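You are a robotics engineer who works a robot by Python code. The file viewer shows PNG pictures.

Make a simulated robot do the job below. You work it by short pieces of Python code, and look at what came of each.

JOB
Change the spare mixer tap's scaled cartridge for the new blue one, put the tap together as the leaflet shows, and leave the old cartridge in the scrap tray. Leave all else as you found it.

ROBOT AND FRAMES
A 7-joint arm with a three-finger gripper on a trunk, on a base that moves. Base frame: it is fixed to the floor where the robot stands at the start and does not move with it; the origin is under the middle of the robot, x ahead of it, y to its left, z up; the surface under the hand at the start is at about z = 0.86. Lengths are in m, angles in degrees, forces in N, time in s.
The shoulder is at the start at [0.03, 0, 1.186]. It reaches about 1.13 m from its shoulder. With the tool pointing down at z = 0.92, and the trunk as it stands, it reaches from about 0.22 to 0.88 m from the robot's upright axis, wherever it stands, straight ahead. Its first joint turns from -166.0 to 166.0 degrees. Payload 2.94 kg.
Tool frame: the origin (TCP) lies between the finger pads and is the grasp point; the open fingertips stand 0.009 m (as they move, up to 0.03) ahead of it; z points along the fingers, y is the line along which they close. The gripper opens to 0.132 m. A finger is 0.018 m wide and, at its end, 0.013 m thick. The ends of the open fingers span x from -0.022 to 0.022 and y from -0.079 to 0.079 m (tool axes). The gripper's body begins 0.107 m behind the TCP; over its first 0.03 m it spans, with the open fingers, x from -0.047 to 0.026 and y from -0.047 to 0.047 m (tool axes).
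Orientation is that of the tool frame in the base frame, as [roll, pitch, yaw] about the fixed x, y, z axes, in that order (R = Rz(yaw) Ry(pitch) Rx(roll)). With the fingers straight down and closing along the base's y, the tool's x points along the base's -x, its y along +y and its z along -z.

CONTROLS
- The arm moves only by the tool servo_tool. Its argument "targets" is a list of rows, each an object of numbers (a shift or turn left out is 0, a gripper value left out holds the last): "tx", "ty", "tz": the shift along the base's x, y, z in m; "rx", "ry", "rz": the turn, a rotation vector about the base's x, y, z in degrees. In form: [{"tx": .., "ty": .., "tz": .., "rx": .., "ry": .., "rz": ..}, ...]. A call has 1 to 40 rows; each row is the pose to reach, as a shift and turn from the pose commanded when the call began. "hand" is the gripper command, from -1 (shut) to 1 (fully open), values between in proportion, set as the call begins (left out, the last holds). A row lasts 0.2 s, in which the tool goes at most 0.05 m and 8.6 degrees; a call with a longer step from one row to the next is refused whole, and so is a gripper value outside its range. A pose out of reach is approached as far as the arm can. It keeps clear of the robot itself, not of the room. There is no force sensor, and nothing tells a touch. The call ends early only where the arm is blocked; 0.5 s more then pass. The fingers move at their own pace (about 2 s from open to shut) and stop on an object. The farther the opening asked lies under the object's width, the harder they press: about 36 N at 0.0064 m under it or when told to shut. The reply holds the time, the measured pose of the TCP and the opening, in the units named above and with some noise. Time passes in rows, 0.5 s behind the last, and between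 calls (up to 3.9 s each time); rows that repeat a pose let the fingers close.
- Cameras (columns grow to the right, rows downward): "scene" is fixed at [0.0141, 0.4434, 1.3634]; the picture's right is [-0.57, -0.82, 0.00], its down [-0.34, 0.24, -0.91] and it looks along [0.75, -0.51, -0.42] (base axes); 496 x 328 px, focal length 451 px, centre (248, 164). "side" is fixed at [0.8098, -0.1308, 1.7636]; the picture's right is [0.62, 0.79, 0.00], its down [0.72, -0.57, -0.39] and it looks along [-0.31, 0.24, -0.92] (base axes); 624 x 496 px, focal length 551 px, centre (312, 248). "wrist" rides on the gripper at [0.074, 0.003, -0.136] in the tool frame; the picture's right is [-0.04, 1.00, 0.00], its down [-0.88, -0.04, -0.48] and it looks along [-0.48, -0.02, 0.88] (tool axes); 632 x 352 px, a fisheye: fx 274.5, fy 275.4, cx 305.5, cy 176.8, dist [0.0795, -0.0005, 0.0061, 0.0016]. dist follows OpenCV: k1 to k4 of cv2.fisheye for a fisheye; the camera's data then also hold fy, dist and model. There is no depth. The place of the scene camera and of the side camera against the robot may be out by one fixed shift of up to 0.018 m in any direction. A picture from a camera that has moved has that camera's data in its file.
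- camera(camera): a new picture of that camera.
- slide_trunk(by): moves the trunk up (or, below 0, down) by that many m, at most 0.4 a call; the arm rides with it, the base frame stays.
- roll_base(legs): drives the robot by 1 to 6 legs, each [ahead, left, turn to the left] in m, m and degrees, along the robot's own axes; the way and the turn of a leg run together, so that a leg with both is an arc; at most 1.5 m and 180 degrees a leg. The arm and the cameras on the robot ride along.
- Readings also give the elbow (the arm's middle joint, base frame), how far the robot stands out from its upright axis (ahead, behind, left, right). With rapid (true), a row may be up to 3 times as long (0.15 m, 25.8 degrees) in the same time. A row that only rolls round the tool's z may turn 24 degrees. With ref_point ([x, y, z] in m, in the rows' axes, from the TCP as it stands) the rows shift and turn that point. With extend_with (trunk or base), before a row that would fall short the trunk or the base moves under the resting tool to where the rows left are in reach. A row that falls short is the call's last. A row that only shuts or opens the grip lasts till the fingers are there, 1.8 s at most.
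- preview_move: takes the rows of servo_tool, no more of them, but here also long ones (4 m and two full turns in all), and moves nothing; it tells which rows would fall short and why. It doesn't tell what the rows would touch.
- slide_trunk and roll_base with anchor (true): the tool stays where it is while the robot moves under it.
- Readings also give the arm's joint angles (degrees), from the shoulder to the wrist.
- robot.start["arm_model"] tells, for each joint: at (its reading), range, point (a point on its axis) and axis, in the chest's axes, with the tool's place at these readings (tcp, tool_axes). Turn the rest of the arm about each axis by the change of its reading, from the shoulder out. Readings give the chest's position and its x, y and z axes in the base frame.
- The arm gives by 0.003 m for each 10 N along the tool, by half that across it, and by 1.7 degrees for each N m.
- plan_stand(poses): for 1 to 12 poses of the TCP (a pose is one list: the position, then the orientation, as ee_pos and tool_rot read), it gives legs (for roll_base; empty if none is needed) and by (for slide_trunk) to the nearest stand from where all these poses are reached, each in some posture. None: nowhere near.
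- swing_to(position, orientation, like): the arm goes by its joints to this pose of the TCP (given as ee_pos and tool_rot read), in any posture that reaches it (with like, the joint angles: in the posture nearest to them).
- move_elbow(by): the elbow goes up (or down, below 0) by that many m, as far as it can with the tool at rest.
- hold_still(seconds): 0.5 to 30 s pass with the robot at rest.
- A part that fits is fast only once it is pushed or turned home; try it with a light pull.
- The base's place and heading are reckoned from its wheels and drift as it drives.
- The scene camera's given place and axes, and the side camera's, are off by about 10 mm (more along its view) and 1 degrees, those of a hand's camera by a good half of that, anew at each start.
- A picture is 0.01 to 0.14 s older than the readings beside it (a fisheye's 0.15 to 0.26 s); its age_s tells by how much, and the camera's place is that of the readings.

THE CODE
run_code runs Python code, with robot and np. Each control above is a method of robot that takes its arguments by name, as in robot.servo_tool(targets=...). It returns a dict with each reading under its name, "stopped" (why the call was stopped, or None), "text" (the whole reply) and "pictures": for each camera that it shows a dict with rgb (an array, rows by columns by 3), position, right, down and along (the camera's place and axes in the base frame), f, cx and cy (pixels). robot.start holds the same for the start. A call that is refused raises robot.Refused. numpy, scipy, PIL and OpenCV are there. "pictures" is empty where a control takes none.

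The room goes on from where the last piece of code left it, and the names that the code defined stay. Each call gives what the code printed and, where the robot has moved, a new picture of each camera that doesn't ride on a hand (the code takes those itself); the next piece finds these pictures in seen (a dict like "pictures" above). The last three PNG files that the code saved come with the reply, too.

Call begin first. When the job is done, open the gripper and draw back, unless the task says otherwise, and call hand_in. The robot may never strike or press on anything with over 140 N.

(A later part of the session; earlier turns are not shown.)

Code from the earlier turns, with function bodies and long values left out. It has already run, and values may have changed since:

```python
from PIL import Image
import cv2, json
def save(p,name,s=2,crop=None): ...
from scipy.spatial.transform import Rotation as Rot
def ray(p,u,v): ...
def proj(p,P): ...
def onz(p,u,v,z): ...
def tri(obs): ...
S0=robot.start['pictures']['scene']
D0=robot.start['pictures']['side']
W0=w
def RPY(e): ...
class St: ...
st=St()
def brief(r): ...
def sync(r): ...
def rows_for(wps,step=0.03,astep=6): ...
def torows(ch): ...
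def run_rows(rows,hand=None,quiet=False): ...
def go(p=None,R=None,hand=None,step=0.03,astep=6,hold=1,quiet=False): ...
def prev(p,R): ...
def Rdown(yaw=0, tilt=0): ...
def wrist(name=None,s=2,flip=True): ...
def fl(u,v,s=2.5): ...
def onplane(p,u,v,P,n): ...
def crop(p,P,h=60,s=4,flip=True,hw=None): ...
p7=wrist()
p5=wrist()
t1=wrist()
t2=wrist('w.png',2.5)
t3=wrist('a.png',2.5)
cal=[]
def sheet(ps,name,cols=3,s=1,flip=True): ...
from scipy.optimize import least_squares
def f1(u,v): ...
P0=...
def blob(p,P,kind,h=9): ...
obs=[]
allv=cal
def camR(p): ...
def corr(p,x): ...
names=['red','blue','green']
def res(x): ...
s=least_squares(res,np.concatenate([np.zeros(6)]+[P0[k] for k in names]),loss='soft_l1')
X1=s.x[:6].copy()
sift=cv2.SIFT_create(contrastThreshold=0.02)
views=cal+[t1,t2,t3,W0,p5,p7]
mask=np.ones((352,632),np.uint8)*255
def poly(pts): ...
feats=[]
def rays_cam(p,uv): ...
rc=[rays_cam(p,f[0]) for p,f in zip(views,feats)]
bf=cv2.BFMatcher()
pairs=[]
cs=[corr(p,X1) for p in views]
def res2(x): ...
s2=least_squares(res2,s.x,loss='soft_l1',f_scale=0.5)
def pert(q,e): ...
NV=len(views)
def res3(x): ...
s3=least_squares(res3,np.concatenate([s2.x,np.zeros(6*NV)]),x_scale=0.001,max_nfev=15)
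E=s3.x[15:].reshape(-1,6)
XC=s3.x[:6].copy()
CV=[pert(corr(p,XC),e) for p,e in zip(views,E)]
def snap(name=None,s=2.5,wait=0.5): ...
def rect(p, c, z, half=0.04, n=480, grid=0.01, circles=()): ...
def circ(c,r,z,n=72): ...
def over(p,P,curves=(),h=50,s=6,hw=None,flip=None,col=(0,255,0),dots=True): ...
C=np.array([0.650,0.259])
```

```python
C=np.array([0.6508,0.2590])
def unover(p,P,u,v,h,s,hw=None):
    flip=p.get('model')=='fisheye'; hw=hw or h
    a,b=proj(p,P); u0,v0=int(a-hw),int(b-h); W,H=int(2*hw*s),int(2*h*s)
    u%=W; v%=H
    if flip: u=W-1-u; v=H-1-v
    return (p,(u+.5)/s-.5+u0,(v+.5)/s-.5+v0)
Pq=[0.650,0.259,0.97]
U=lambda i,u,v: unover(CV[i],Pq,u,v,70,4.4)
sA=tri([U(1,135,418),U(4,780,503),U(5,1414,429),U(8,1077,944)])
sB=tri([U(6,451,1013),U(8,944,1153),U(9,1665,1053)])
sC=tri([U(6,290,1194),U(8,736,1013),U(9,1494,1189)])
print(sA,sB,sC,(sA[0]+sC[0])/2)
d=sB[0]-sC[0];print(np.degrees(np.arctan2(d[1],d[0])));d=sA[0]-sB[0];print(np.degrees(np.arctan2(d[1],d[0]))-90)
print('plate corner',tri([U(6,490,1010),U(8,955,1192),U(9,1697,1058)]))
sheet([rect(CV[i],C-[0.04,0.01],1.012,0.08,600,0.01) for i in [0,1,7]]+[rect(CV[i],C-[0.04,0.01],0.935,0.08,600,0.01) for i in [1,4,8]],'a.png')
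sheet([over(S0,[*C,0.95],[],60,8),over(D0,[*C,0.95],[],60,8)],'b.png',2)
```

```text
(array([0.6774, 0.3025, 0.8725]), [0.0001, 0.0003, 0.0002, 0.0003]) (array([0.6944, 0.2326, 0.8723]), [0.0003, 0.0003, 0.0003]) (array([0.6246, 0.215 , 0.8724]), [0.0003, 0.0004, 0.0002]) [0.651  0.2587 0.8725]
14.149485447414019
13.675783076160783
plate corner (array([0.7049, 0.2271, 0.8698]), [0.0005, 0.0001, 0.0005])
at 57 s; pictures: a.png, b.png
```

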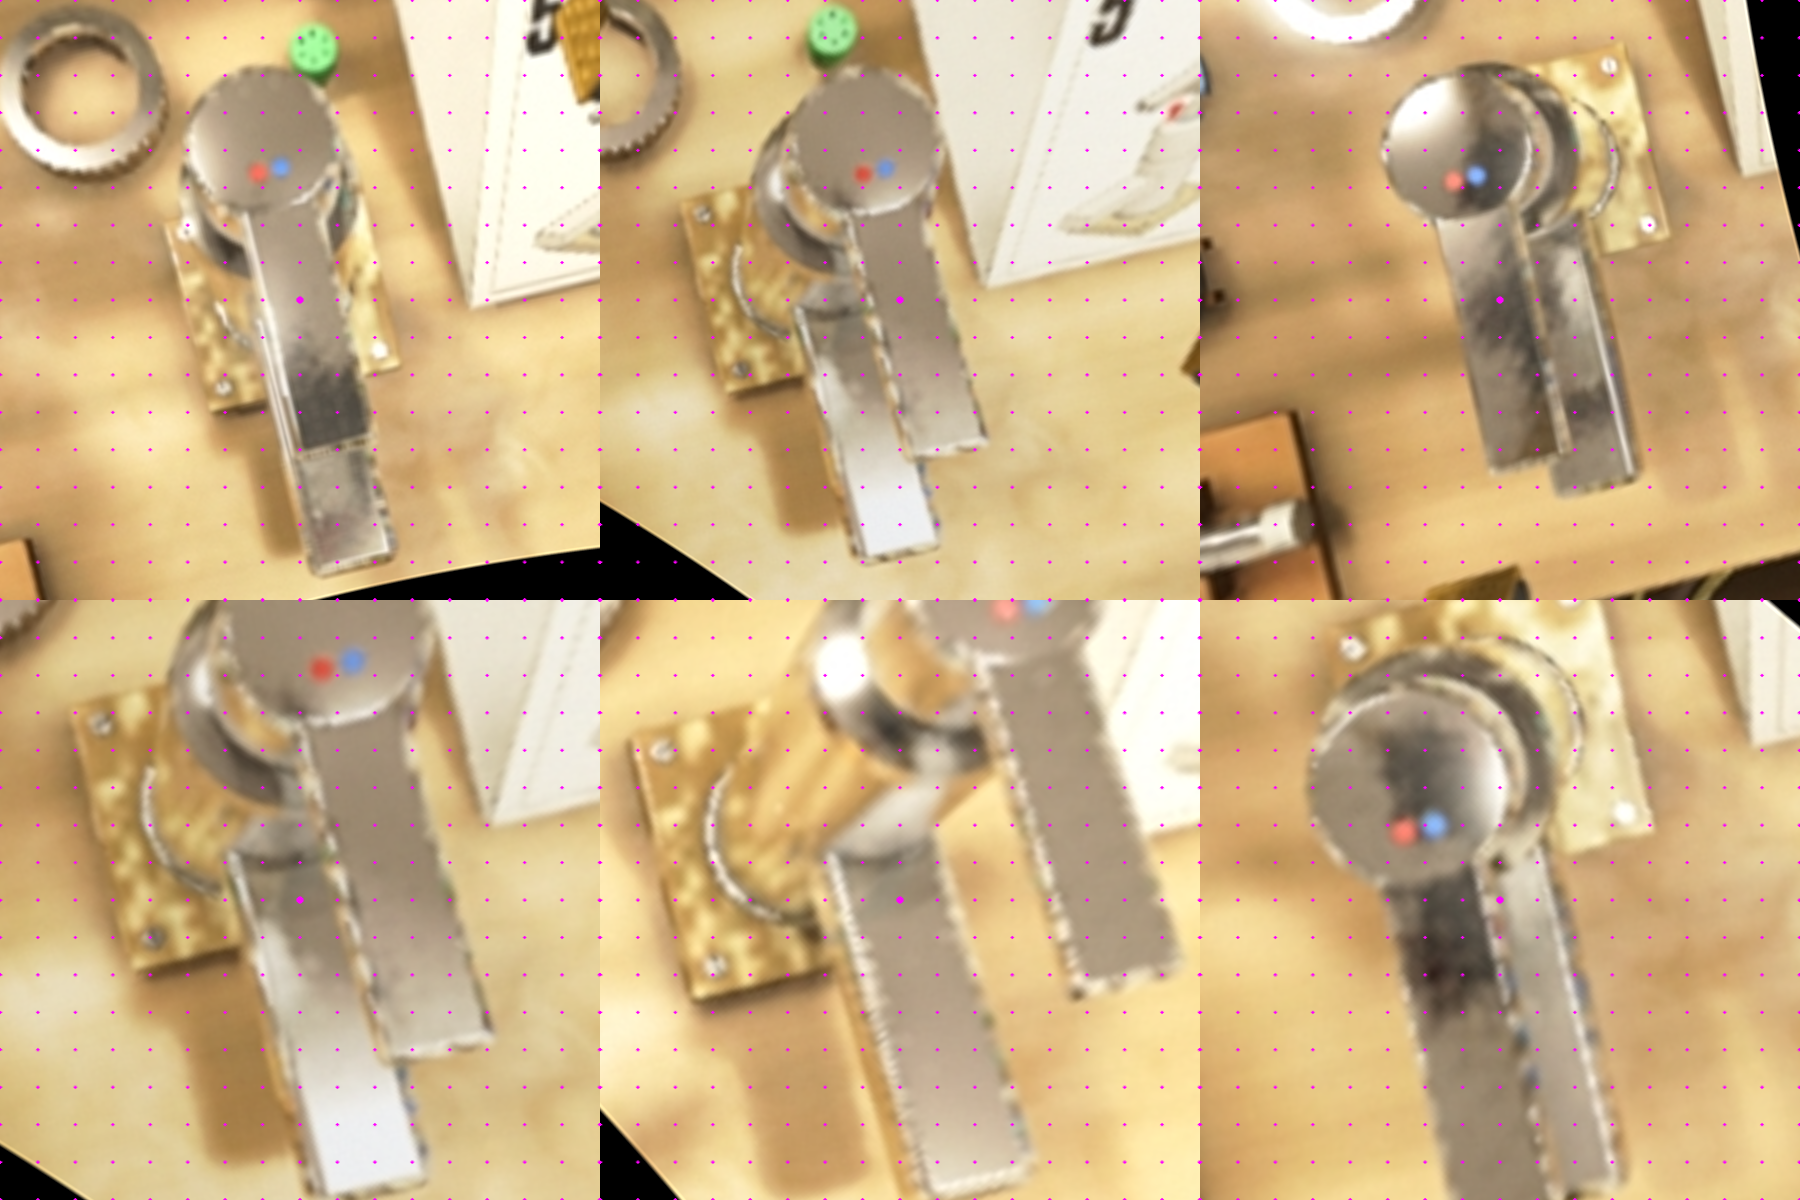

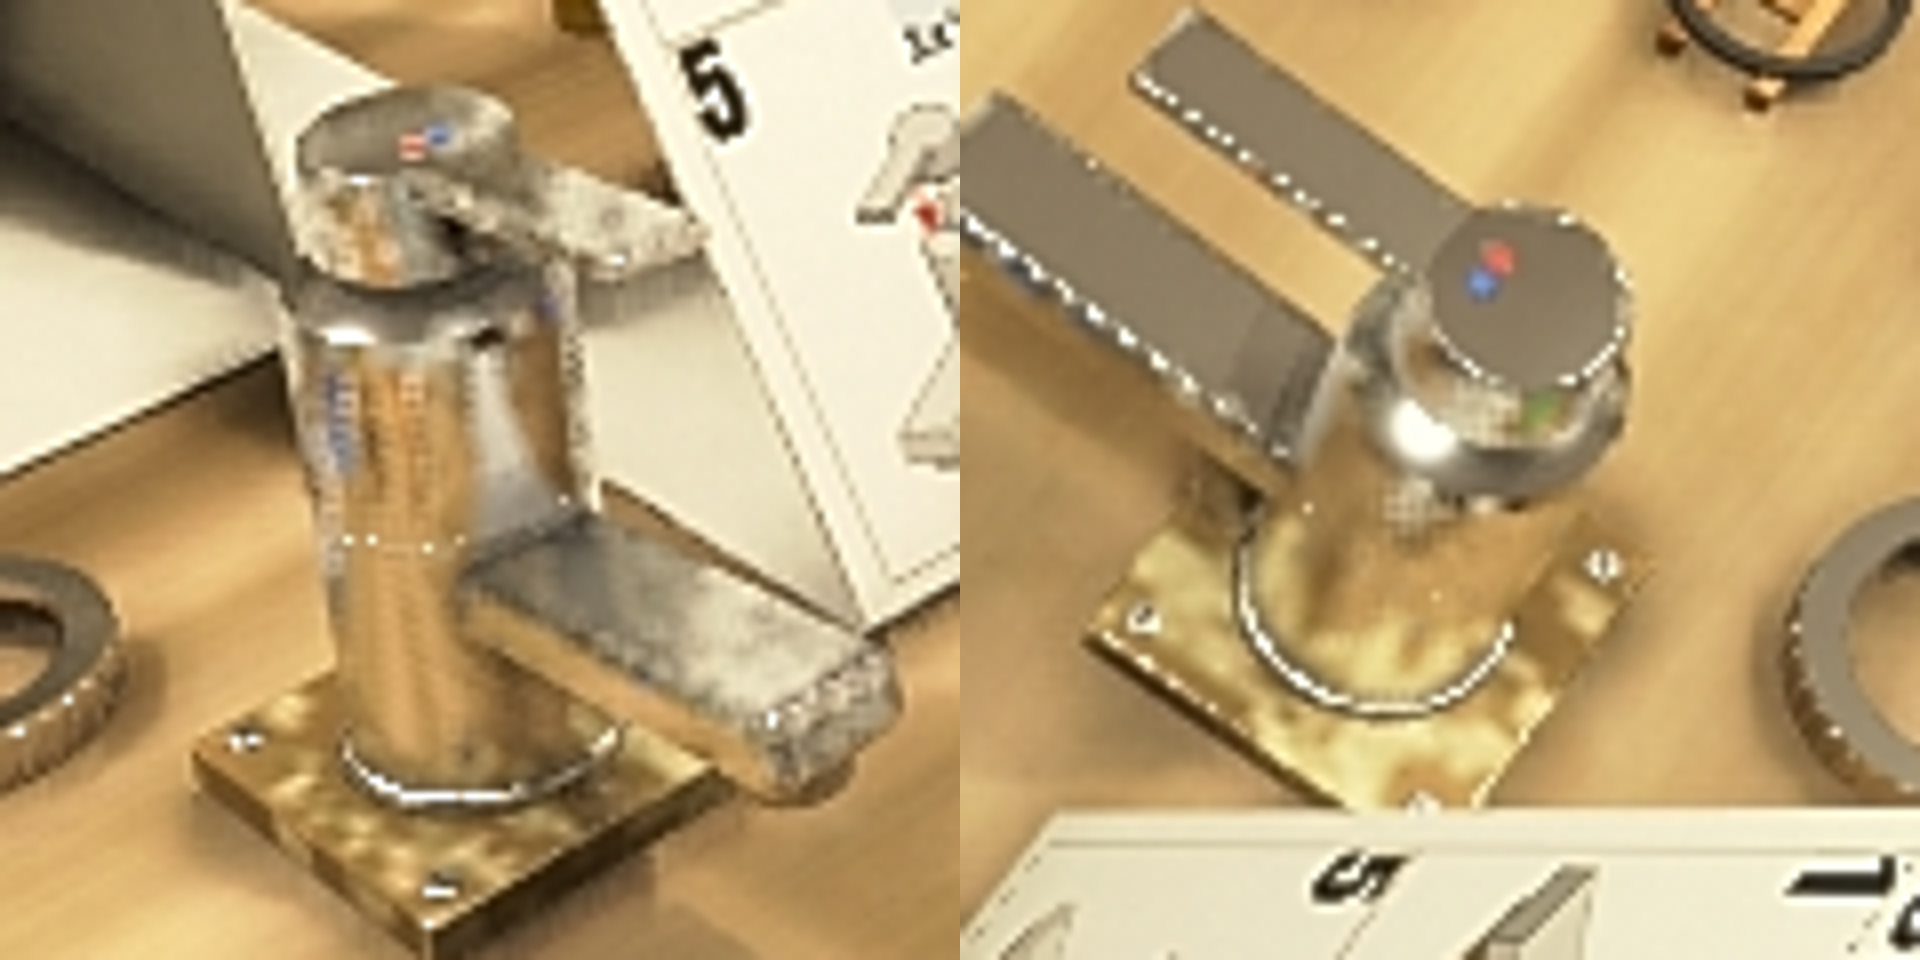

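```python
C=np.array([0.6509,0.2588]); YT=13.9
red=s3.x[6:9];blue=s3.x[9:12];green=s3.x[12:15]; sA,sB,sC=sA[0],sB[0],sC[0]; sD=sA+sC-sB
go([0.60,0.1,1.10],Rdown(16,0))
go([0.62,-0.06,1.06],Rdown(16,0))
cv=[]
for (x,y,z,yaw,tilt) in [(0.625,-0.06,1.03,16,0),(0.62,-0.06,1.04,-40,0),(0.62,-0.06,1.04,-90,0),(0.62,-0.08,1.04,40,10),(0.63,-0.09,1.03,90,10),(0.63,-0.10,0.99,100,25),(0.63,-0.09,1.04,140,5)]:
    go([x,y,z],Rdown(yaw,tilt),astep=8)
    cv.append(snap())
sheet(cv,'a.png')
N0=np.array([0.625,-0.06,0.90])
sheet([over(p,N0,[],45,5) for p in cv],'b.png',4)
```

```text
t=58.7 pos=[0.5961 0.1006 1.1012] rot=[179.9, 0.2, -164.0] w=0.1321 stop=None q=[-9.8, 11.4, 22.9, 90.0, 0.3, 55.3, -6.3] err mm [-3.9  0.6  1.2] deg [ 0.2 -0.2  0. ]
t=60.5 pos=[ 0.6161 -0.0626  1.0608] rot=[180.0, 0.2, -164.0] w=0.1321 stop=None q=[6.3, 14.9, 24.5, 88.4, 0.3, 51.9, -22.5] err mm [-3.9 -2.6  0.8] deg [ 0.1 -0.2  0. ]
t=61.6 pos=[ 0.6229 -0.0625  1.0315] rot=[180.0, 0.2, -164.0] w=0.1321 stop=None q=[6.2, 17.1, 25.6, 87.7, 0.2, 49.3, -22.3] err mm [-2.1 -2.5  1.5] deg [ 0.1 -0.2  0. ]
t=64.1 pos=[ 0.6185 -0.0619  1.0428] rot=[179.7, -0.1, 139.8] w=0.1321 stop=None q=[6.2, 16.0, 25.4, 88.0, 0.4, 50.1, 33.7] err mm [-1.5 -1.9  2.8] deg [ 0.3 -0.1 -0.2]
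t=66.5 pos=[ 0.6182 -0.0612  1.0421] rot=[180.0, 0.1, 89.8] w=0.1321 stop=None q=[6.1, 15.8, 25.6, 88.1, -0.2, 50.2, 84.3] err mm [-1.8 -1.2  2.1] deg [-0.1  0.  -0.2]
t=71.6 pos=[ 0.6178 -0.0809  1.0424] rot=[179.9, 10.0, -140.1] w=0.1321 stop=None q=[11.5, 11.2, 29.5, 90.7, 11.8, 42.7, -59.7] err mm [-2.2 -0.9  2.4] deg [ 0.1  0.1 -0.1]
t=74.3 pos=[ 0.6277 -0.0925  1.0316] rot=[179.8, 10.1, -89.9] w=0.1321 stop=None q=[13.2, 18.1, 28.3, 82.4, 12.2, 54.1, -110.8] err mm [-2.3 -2.5  1.6] deg [0.1 0.2 0.1]
t=76.4 pos=[ 0.6265 -0.1011  0.9912] rot=[179.9, 25.0, -79.8] w=0.1321 stop=None q=[19.3, 27.4, 28.5, 76.2, 24.6, 62.8, -133.6] err mm [-3.5 -1.1  1.2] deg [-0.   0.1  0.2]
t=78.9 pos=[ 0.6282 -0.0918  1.0418] rot=[179.9, 5.1, -39.8] w=0.1321 stop=None q=[9.9, 18.8, 28.5, 79.7, 3.1, 57.2, -151.8] err mm [-1.8 -1.8  1.8] deg [-0.   0.1  0.2]
at 79 s; pictures: scene, side, a.png, b.png
```

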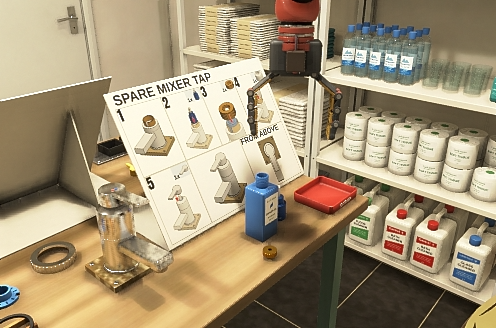

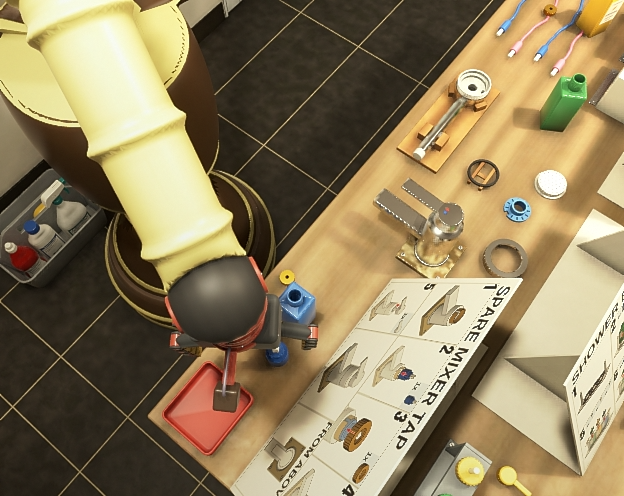

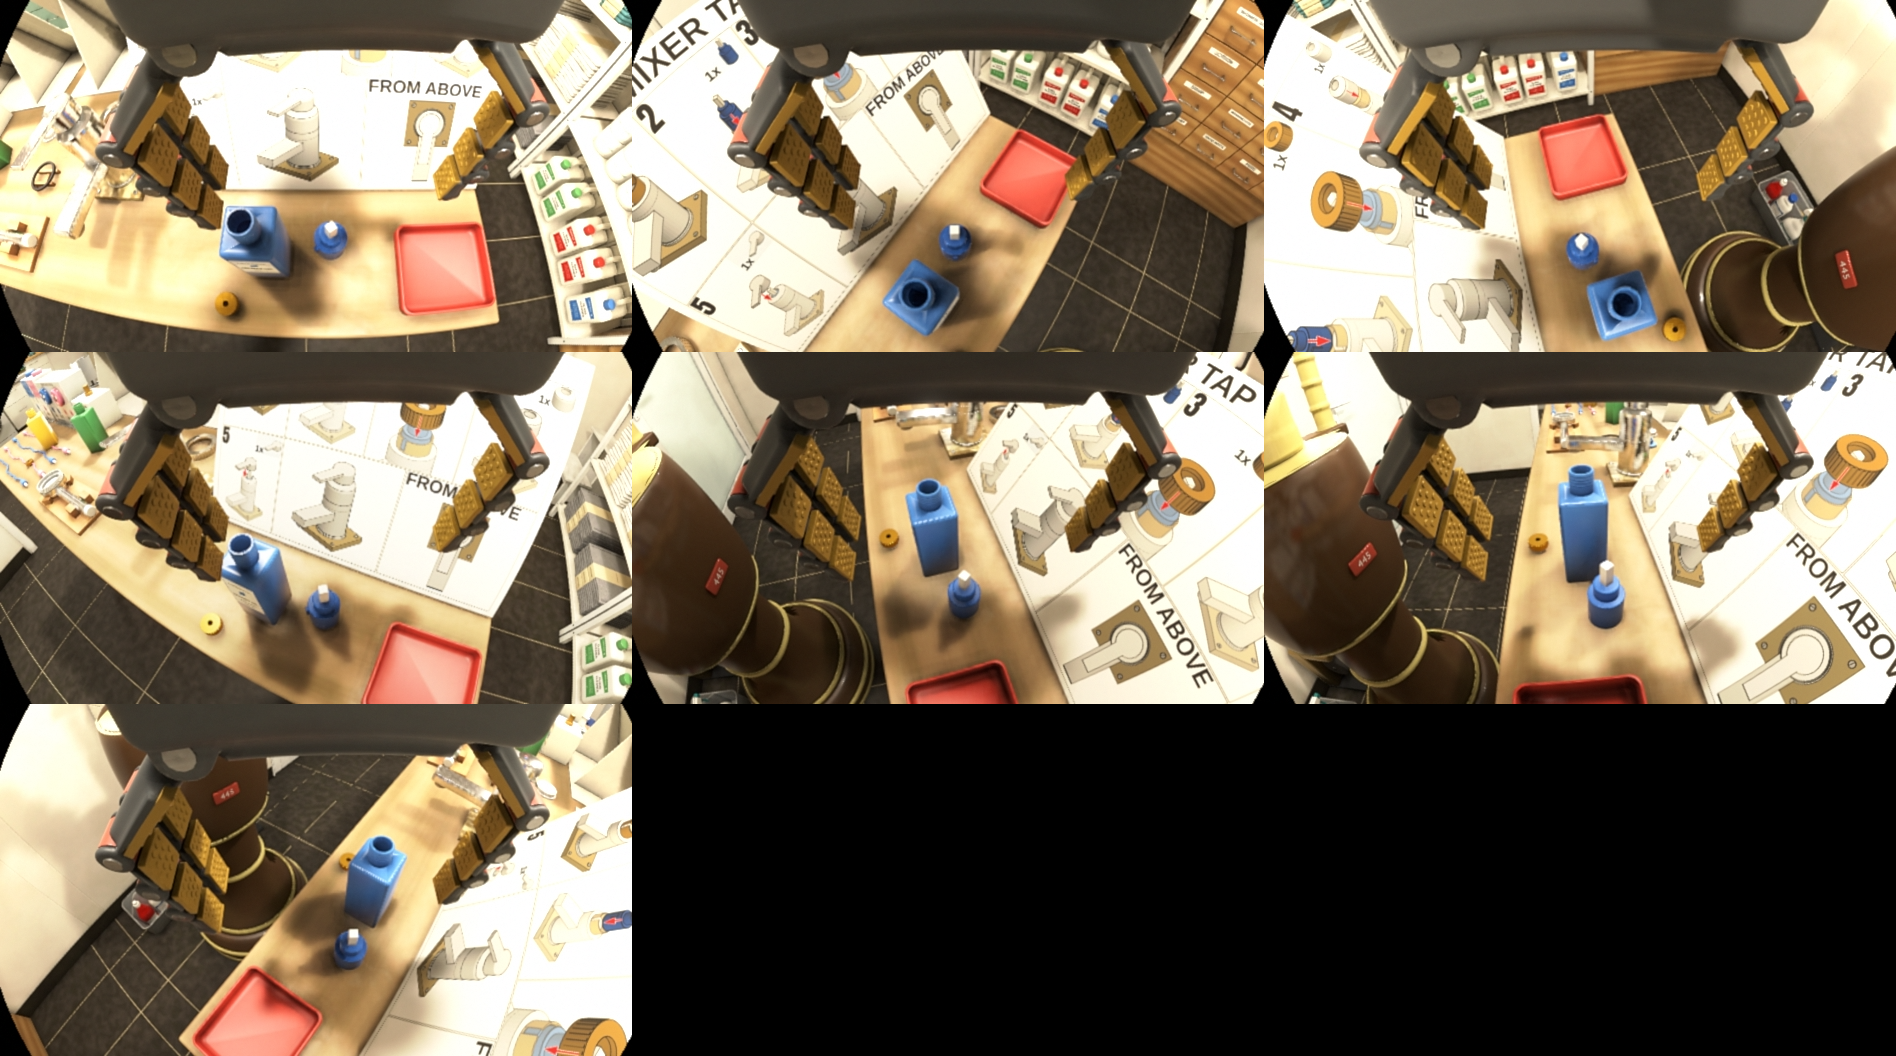

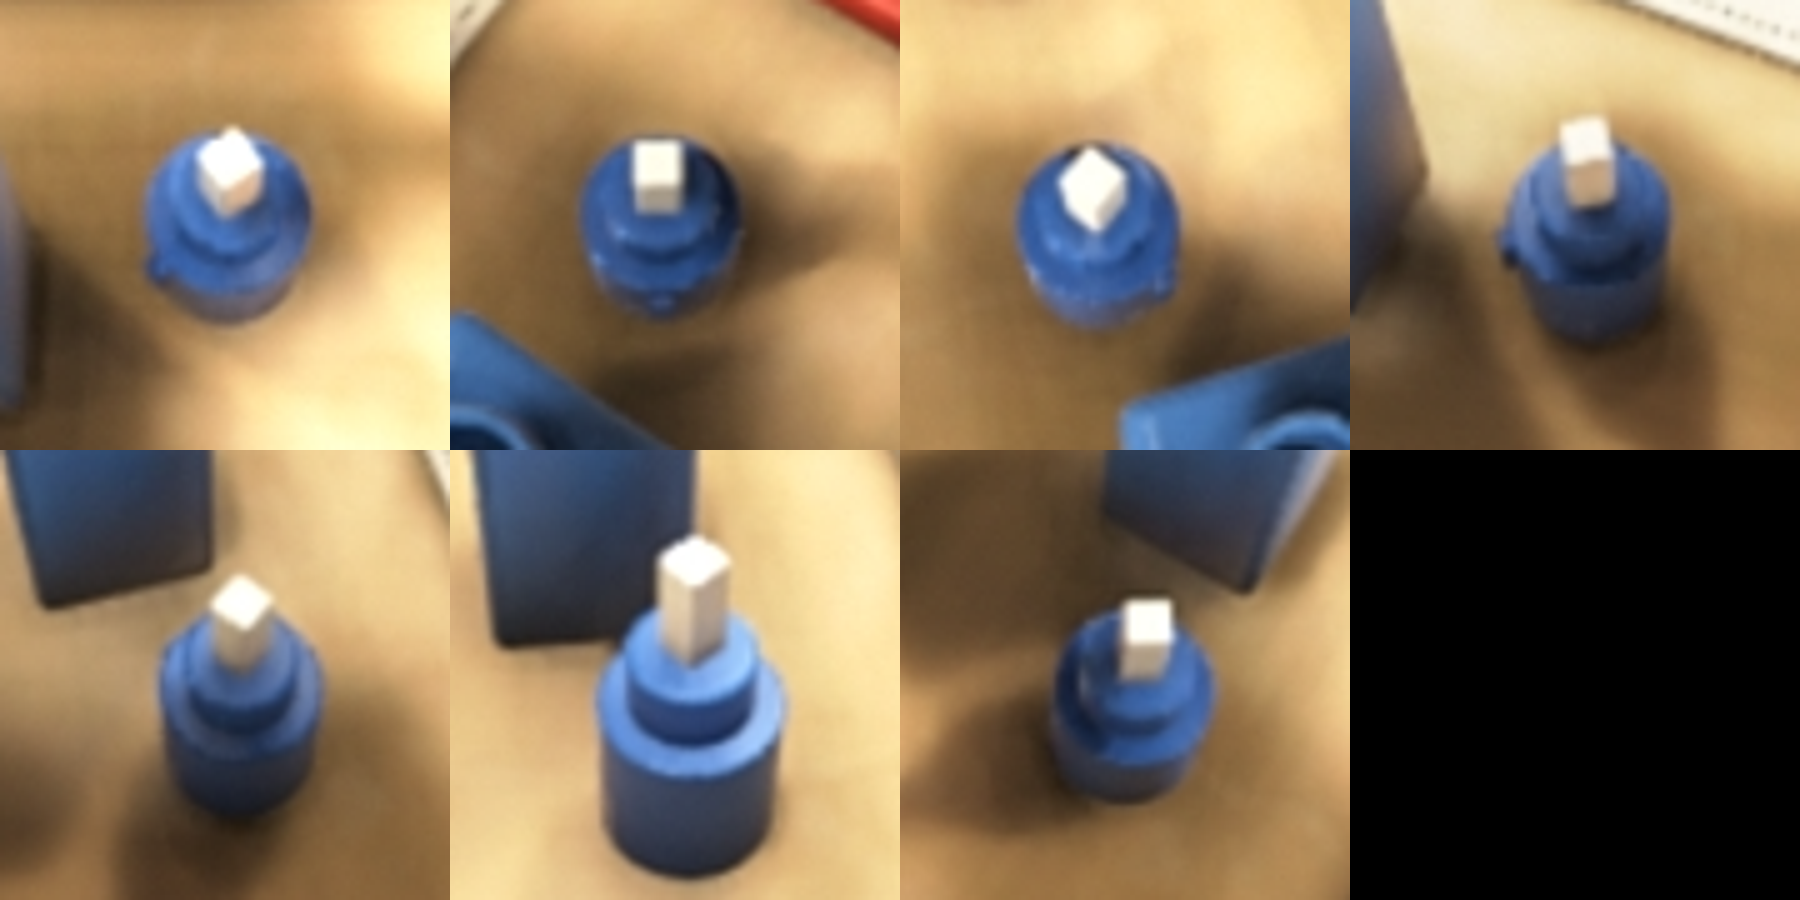

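```python
U=lambda i,u,v: unover(cv[i],N0,u,v,45,5)
top=tri([U(0,231,158),U(1,658,162),U(2,1093,178),U(3,1586,139),U(4,242,602),U(5,695,561),U(6,1148,622)]); print(top)
N=top[0][:2]
def cartm(c,z0=0.86): return [circ(c,0.0175,z0,36),circ(c,0.0175,z0+0.040,36),circ(c,0.012,z0+0.052,24)]
sheet([over(p,N0,cartm(N),40,6) for p in cv],'b.png',4)
sheet([rect(p,N,top[0][2],0.025,400,0.005) for p in cv[:6]]+[rect(p,N,0.895,0.025,400,0.005) for p in cv[:3]],'a.png',3)
```

```text
(array([ 0.6293, -0.0609,  0.931 ]), [0.0005, 0.0005, 0.0007, 0.0014, 0.0006, 0.0011, 0.0016])
at 79 s; pictures: b.png, a.png
```

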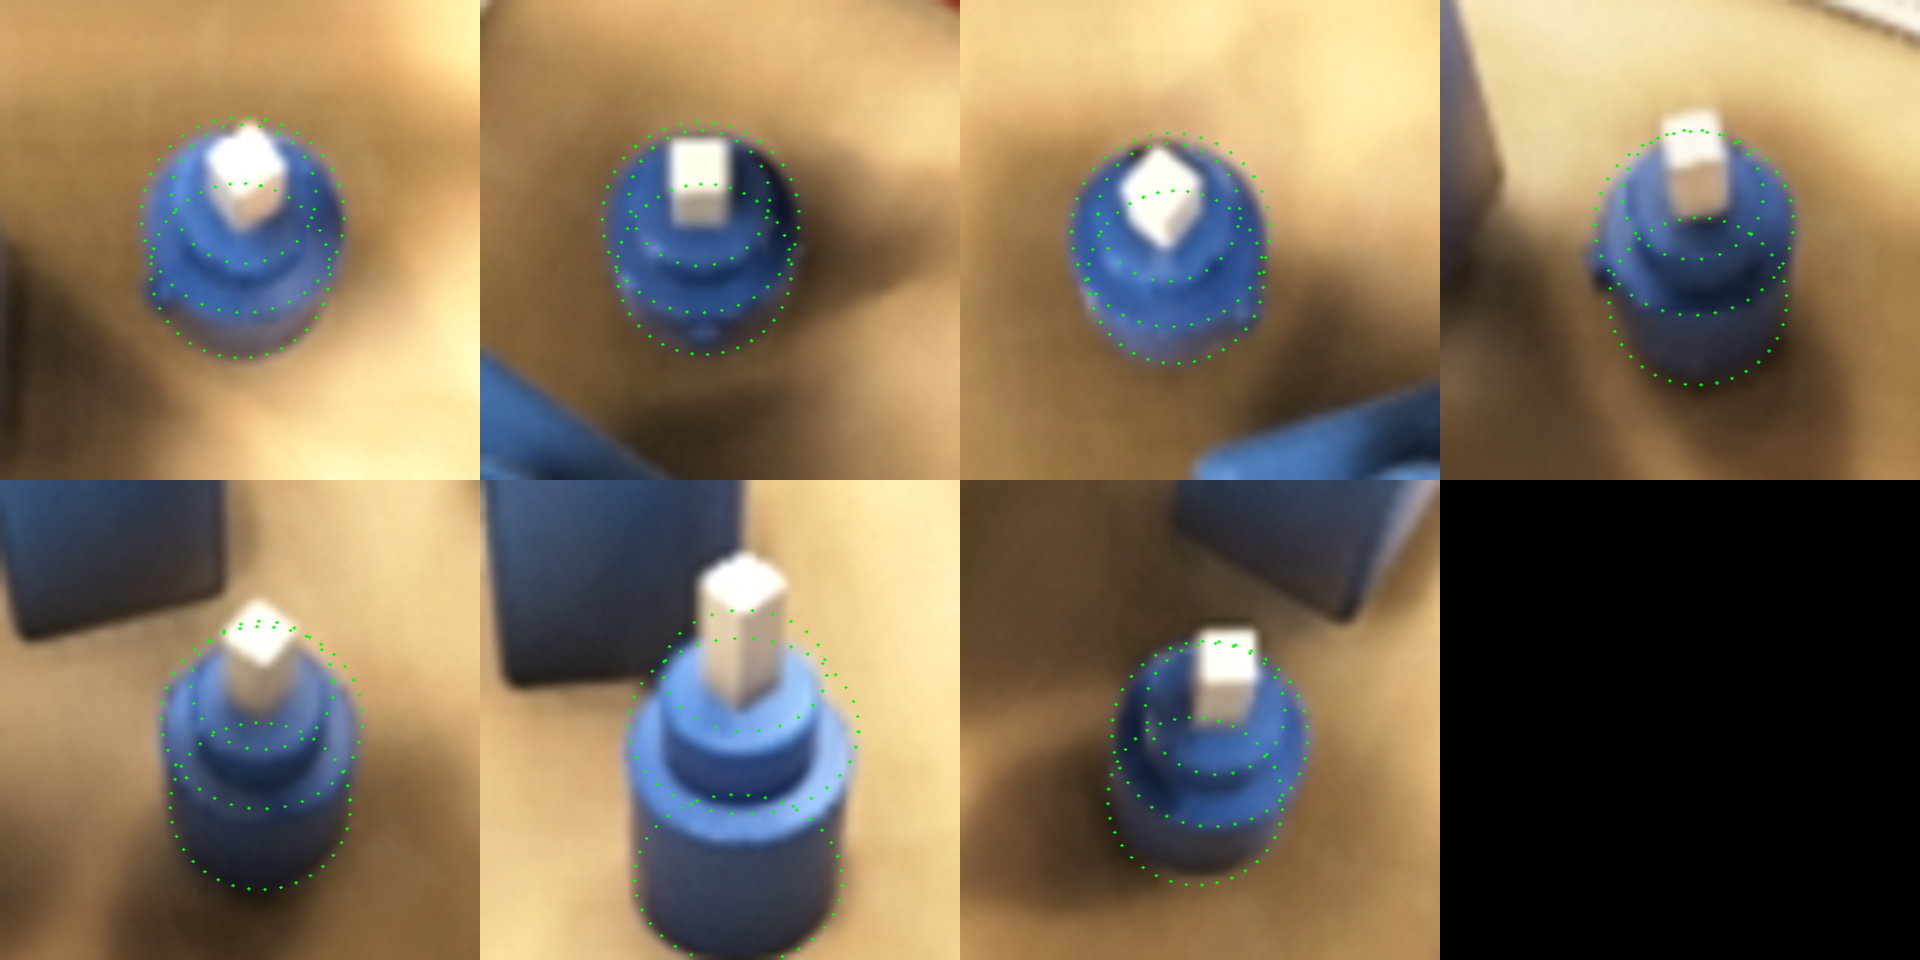

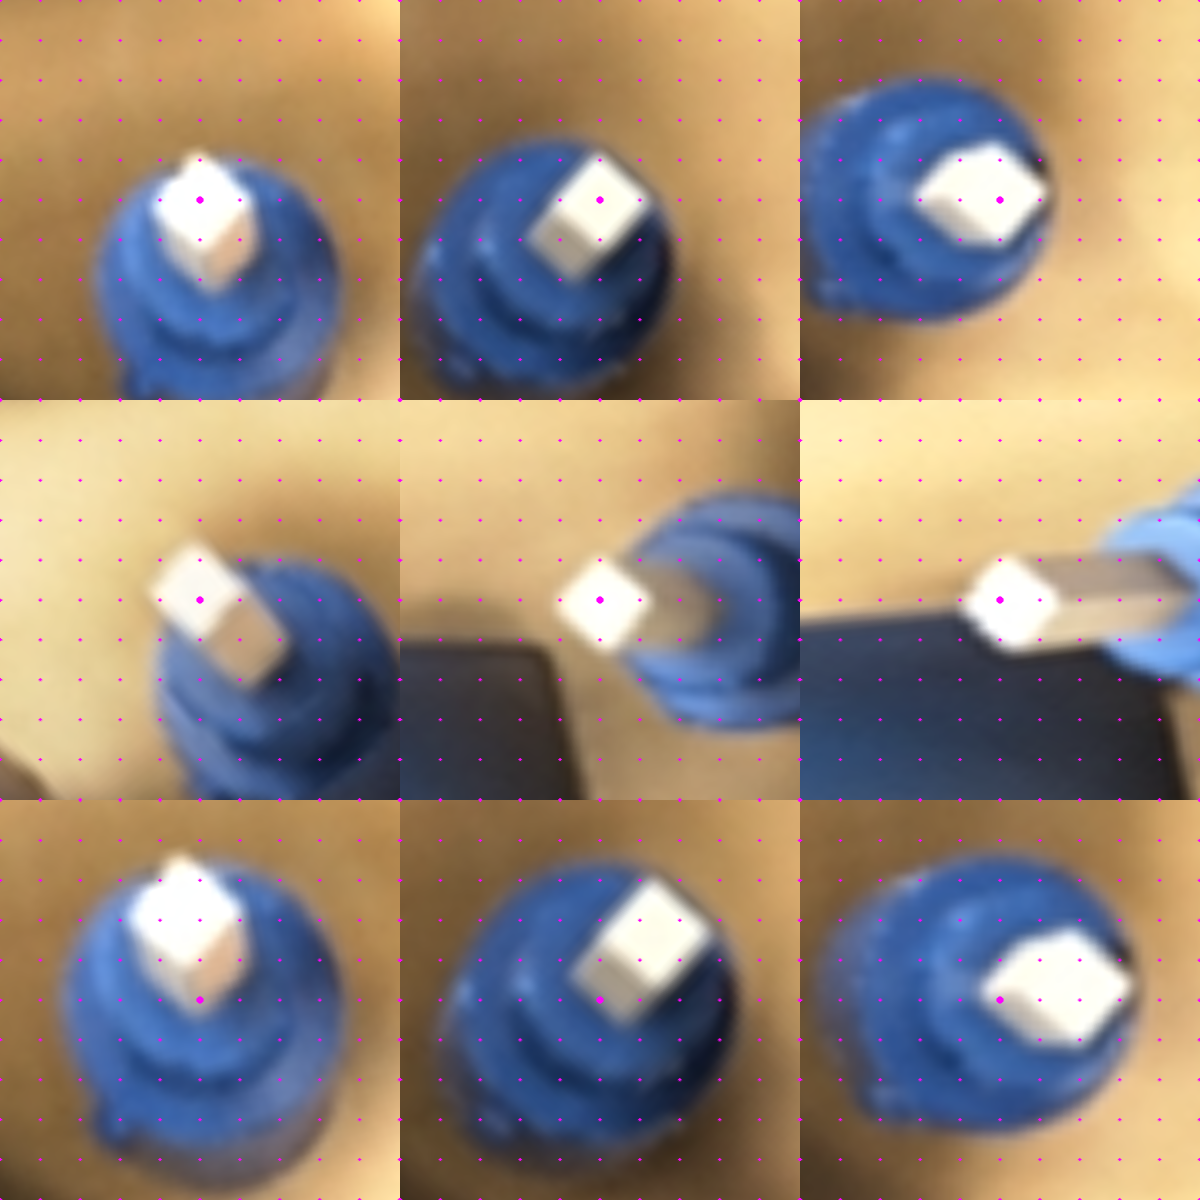

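```python
go([0.60,0.0,1.08],Rdown(60,0),astep=8)
go([0.56,0.12,1.05],Rdown(13.9,0),astep=8)
m=snap()
save(rect(m,[0.60,0.10],0.86,0.25,1000,0.05),'a.png',1)
fv=[]
for h in [1,0.3,0,-0.3,-0.6,-1]:
    go(hand=h,hold=8,quiet=True); p=snap(); p['sc']=robot.camera(camera='scene')['pictures']['scene']; p['sd']=robot.camera(camera='side')['pictures']['side']; fv.append(p); print(h,p['w'],p['ee'])
sheet(fv,'w.png')
sheet([over(p['sc'],p['ee']+[0,0,0.03],[],70,4) for p in fv],'b.png')
```

```text
t=82.9 pos=[0.5993 0.0003 1.0801] rot=[179.9, 0.1, -120.0] w=0.1321 stop=None q=[0.3, 9.1, 29.4, 88.3, 0.3, 53.2, -60.4] err mm [-0.7  0.3  0.1] deg [0.1 0.  0. ]
t=85.1 pos=[0.559  0.1186 1.0534] rot=[-179.8, 0.2, -166.1] w=0.1321 stop=None q=[-12.6, 6.7, 32.0, 92.7, 0.0, 48.3, -1.3] err mm [-1.  -1.4  3.4] deg [-0.1 -0.2 -0. ]
1 0.1321 [0.5604 0.1169 1.0539]
0.3 0.0861 [0.5598 0.118  1.0538]
0 0.0666 [0.5585 0.1177 1.0536]
-0.3 0.0464 [0.5587 0.1188 1.0534]
-0.6 0.0264 [0.5569 0.117  1.0544]
-1 0.0 [0.5597 0.1172 1.0543]
at 104 s; pictures: scene, side, a.png, w.png, b.png
```

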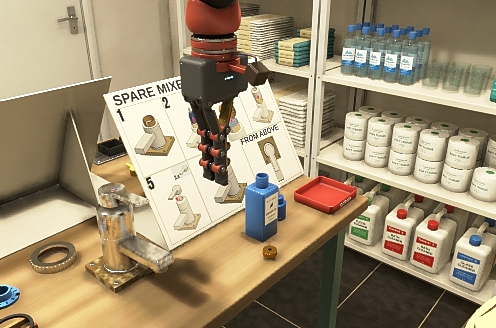

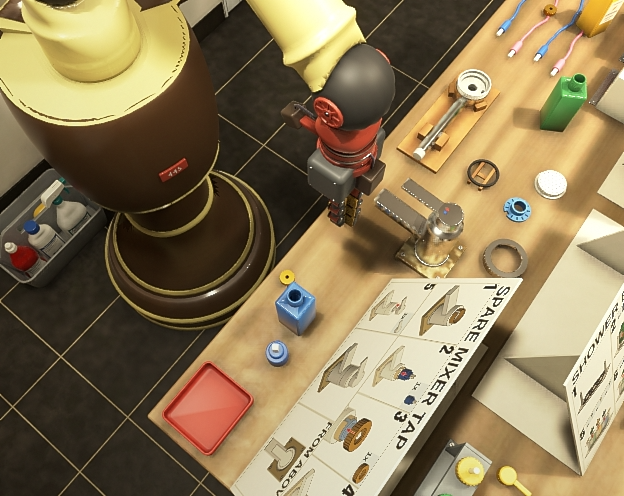

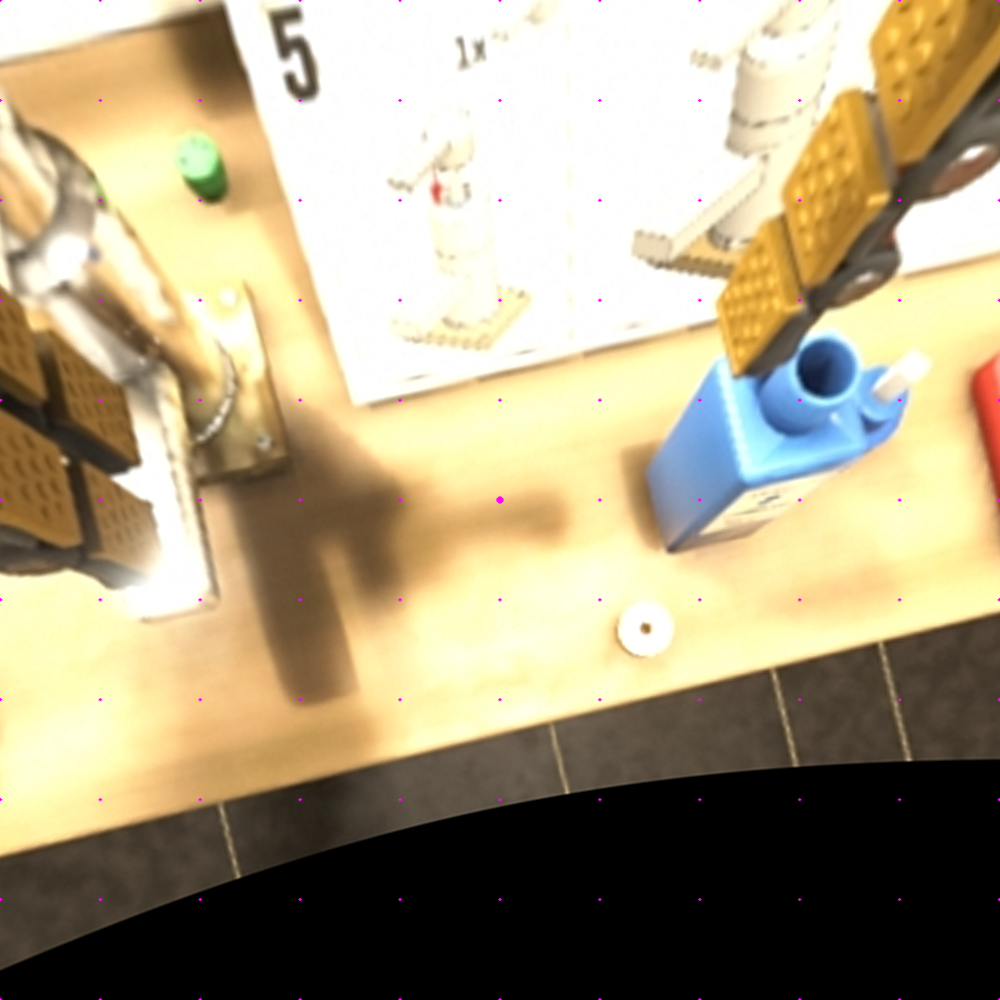

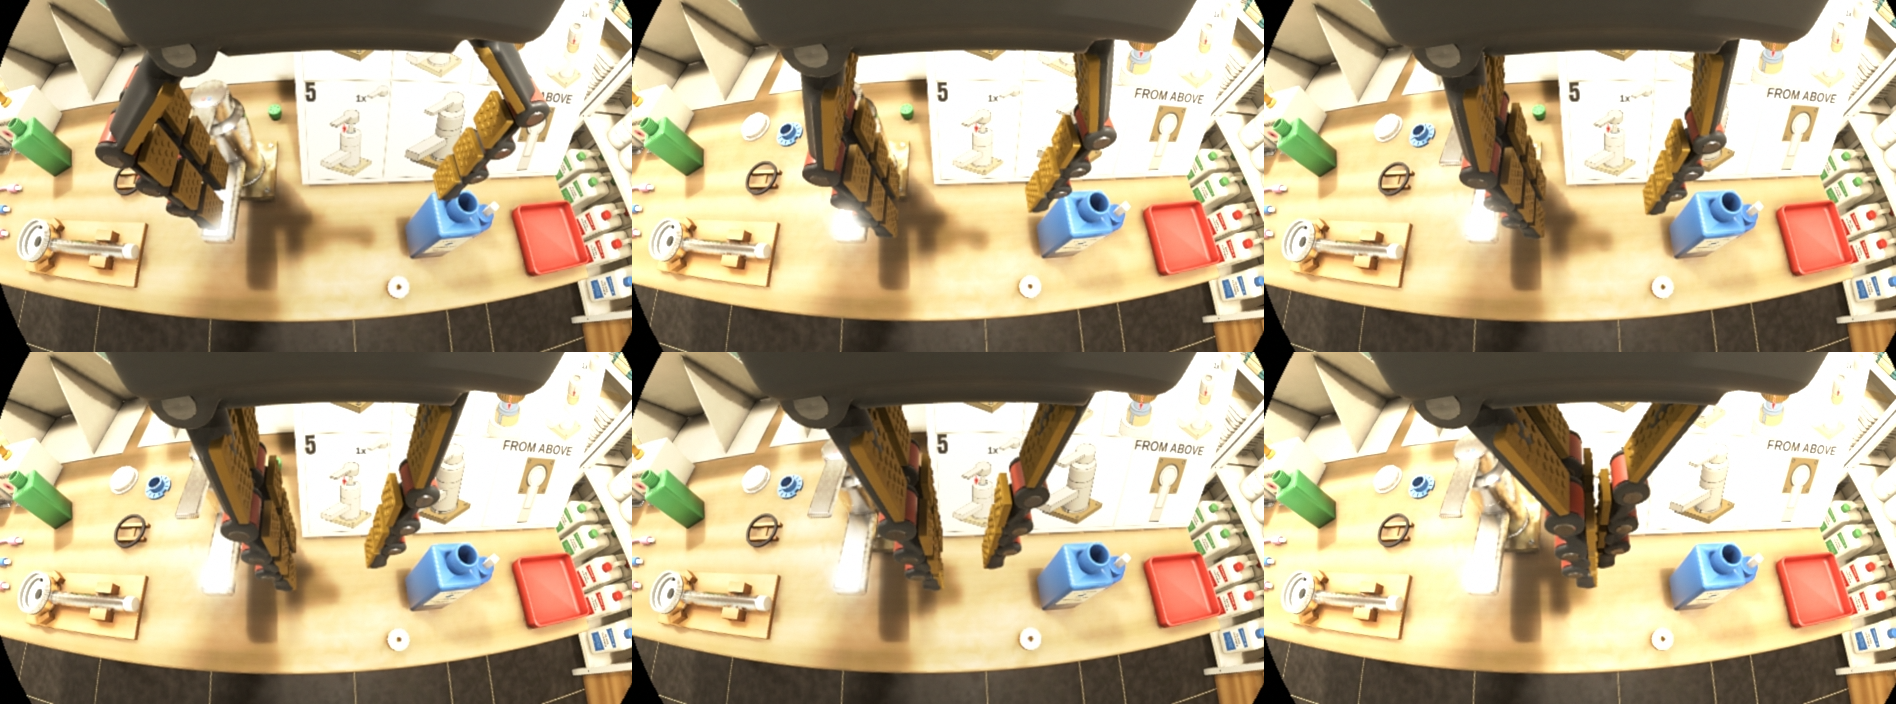

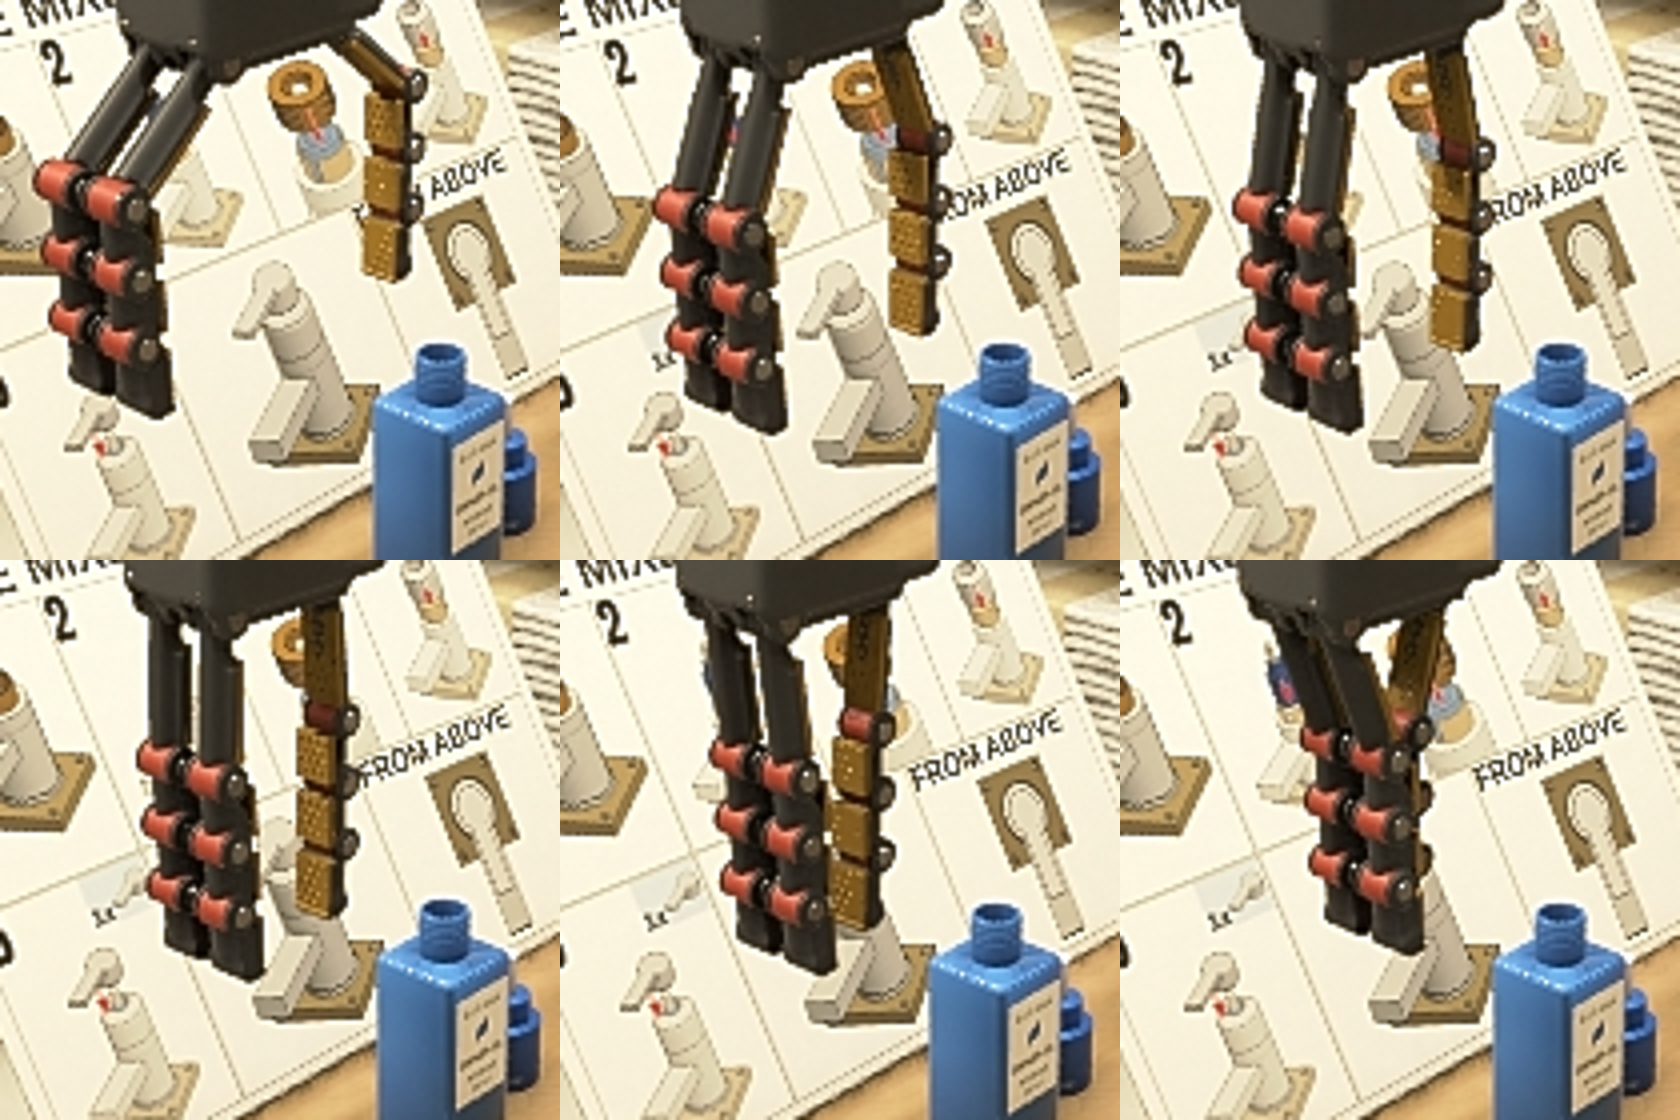

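```python
for p in fv: print(p['position'],p['ee'],p['position']-p['ee'],p['along'],p['rot'])
print(st.p)
cmds=[(0.63,0.26,1.07,16,0),(0.63,0.26,1.07,-30,0),(0.63,0.26,1.08,-75,0),(0.63,0.27,1.09,-110,0),(0.60,0.28,1.10,-45,15),(0.57,0.25,1.07,16,20),(0.63,0.26,1.08,60,0),(0.63,0.27,1.08,105,0),(0.63,0.27,1.09,140,0),(0.61,0.24,1.13,70,10),(0.67,0.28,1.07,16,-12),(0.63,0.26,1.07,16,0)]
# fit: refined camera place = cmd + offset + R*mount
A=[];b=[];b2=[];b3=[];Rs=[]
for cm,p,p0 in zip(cmds,CV,cal):
    R=Rdown(cm[3],cm[4]).as_matrix(); A.append(np.hstack([np.eye(3),R])); b.append(p['position']-cm[:3]); b2.append(corr(p0,XC)['position']-cm[:3]); b3.append(p0['ee']-cm[:3]); Rs.append(R.T@camR(p))
A=np.vstack(A)
for bb in (b,b2,b3):
    x=np.linalg.lstsq(A,np.concatenate(bb),rcond=None)[0]; print(x,((A@x-np.concatenate(bb))*1000).reshape(-1,3).std(0))
Rm=Rot.from_matrix(Rs); print(np.degrees((Rm*Rm.mean().inv()).as_rotvec()).round(2))
for p,p0 in zip(CV,cal): print(RPY(p0['rot']).inv().apply(p['position']-p0['ee']))
```

```text
[0.4895 0.1076 1.198 ] [0.5604 0.1169 1.0539] [-0.0709 -0.0093  0.1441] [ 0.4699  0.0966 -0.8774] [-179.8    0.3 -166.1]
[0.4897 0.1084 1.1996] [0.5598 0.118  1.0538] [-0.0701 -0.0096  0.1458] [ 0.4677  0.0947 -0.8788] [-179.7    0.1 -166.1]
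[0.4884 0.106  1.1985] [0.5585 0.1177 1.0536] [-0.0701 -0.0117  0.1449] [ 0.4706  0.1006 -0.8766] [ 179.9    0.3 -166.1]
[0.4883 0.107  1.1985] [0.5587 0.1188 1.0534] [-0.0704 -0.0118  0.1451] [ 0.4692  0.0988 -0.8776] [ 179.9    0.2 -166.1]
[0.4875 0.1071 1.1978] [0.5569 0.117  1.0544] [-0.0694 -0.0099  0.1434] [ 0.4683  0.0989 -0.878 ] [-180.     0.1 -166.2]
[0.4894 0.1068 1.1973] [0.5597 0.1172 1.0543] [-0.0703 -0.0104  0.143 ] [ 0.4681  0.0984 -0.8782] [-180.     0.1 -166.2]
[0.56 0.12 1.05]
[-0.0019 -0.0002  0.0004  0.0706  0.0055 -0.1456] [0.4861 0.5019 0.9072]
[-0.002  -0.0003  0.0005  0.0706  0.0054 -0.1454] [0.806  0.7191 0.9054]
[-0.0014 -0.0014 -0.0004  0.0006 -0.0003 -0.002 ] [0.9927 0.711  1.0886]
[[ 0.07  0.24  0.24]
 [ 0.19  0.14  0.15]
 [ 0.2   0.11 -0.1 ]
 [ 0.07 -0.16 -0.2 ]
 [-0.17 -0.1  -0.03]
 [ 0.03 -0.19  0.25]
 [-0.1  -0.02  0.03]
 [-0.06 -0.05 -0.16]
 [ 0.04 -0.15 -0.14]
 [-0.18  0.07 -0.03]
 [-0.06  0.06 -0.05]
 [-0.04  0.06  0.05]]
[ 0.0701  0.0079 -0.1441]
[ 0.0704  0.0073 -0.1454]
[ 0.0711  0.0052 -0.1448]
[ 0.0701  0.0051 -0.1438]
[ 0.0701  0.0054 -0.1443]
[ 0.0693  0.0069 -0.1436]
[ 0.0689  0.0063 -0.145 ]
[ 0.0683  0.0053 -0.1453]
[ 0.0669  0.0054 -0.1461]
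[ 0.0706  0.0061 -0.1437]
[ 0.0706  0.0075 -0.1445]
[ 0.0707  0.0083 -0.1445]
at 104 s; pictures: none, as the robot has not moved
```

```python
MP=np.array([0.0706,0.0055,-0.1446]); MR=Rm.mean().as_matrix()
st.p=st.p+np.array([-0.0019,-0.0002,0.0015])
def camat(p,pos,R):
    q=dict(p); Rr=R.as_matrix(); q['position']=np.array(pos)+Rr@MP; M=Rr@MR; q['right'],q['down'],q['along']=M[:,0],M[:,1],M[:,2]; return q
def toolcam(p): return camat(p,[0,0,0],Rot.identity())
def snap(name=None,s=2.5,wait=0.5):
    r=robot.hold_still(seconds=wait); st.last=r
    p0=corr(wrist(name,s),XC); p=camat(p0,st.p,st.R); p['rep']=p0['position']; p['repR']=camR(p0)
    p['ee']=np.array(r['ee_pos']); p['rot']=np.array(r['tool_rot']); p['w']=r['gripper_width']; p['q']=r['joint angles']; p['cp']=st.p.copy(); p['cR']=st.R
    return p
ims=[]
for p in fv[:5]:
    t=toolcam(p); w_=p['w']; cur=[]
    for z in (0,0.01,0.02,0.03):
        cur.append(np.array([[x,-w_/2,z] for x in np.linspace(-0.009,0.009,7)]))
        cur.append(np.array([[x,w_/2,z] for x in np.linspace(-0.022,0.022,12)]))
    ims.append(over(t,[0,0,0.01],cur,50,3.6,hw=130))
sheet(ims,'a.png',2)
```

```text
at 104 s; pictures: a.png
```

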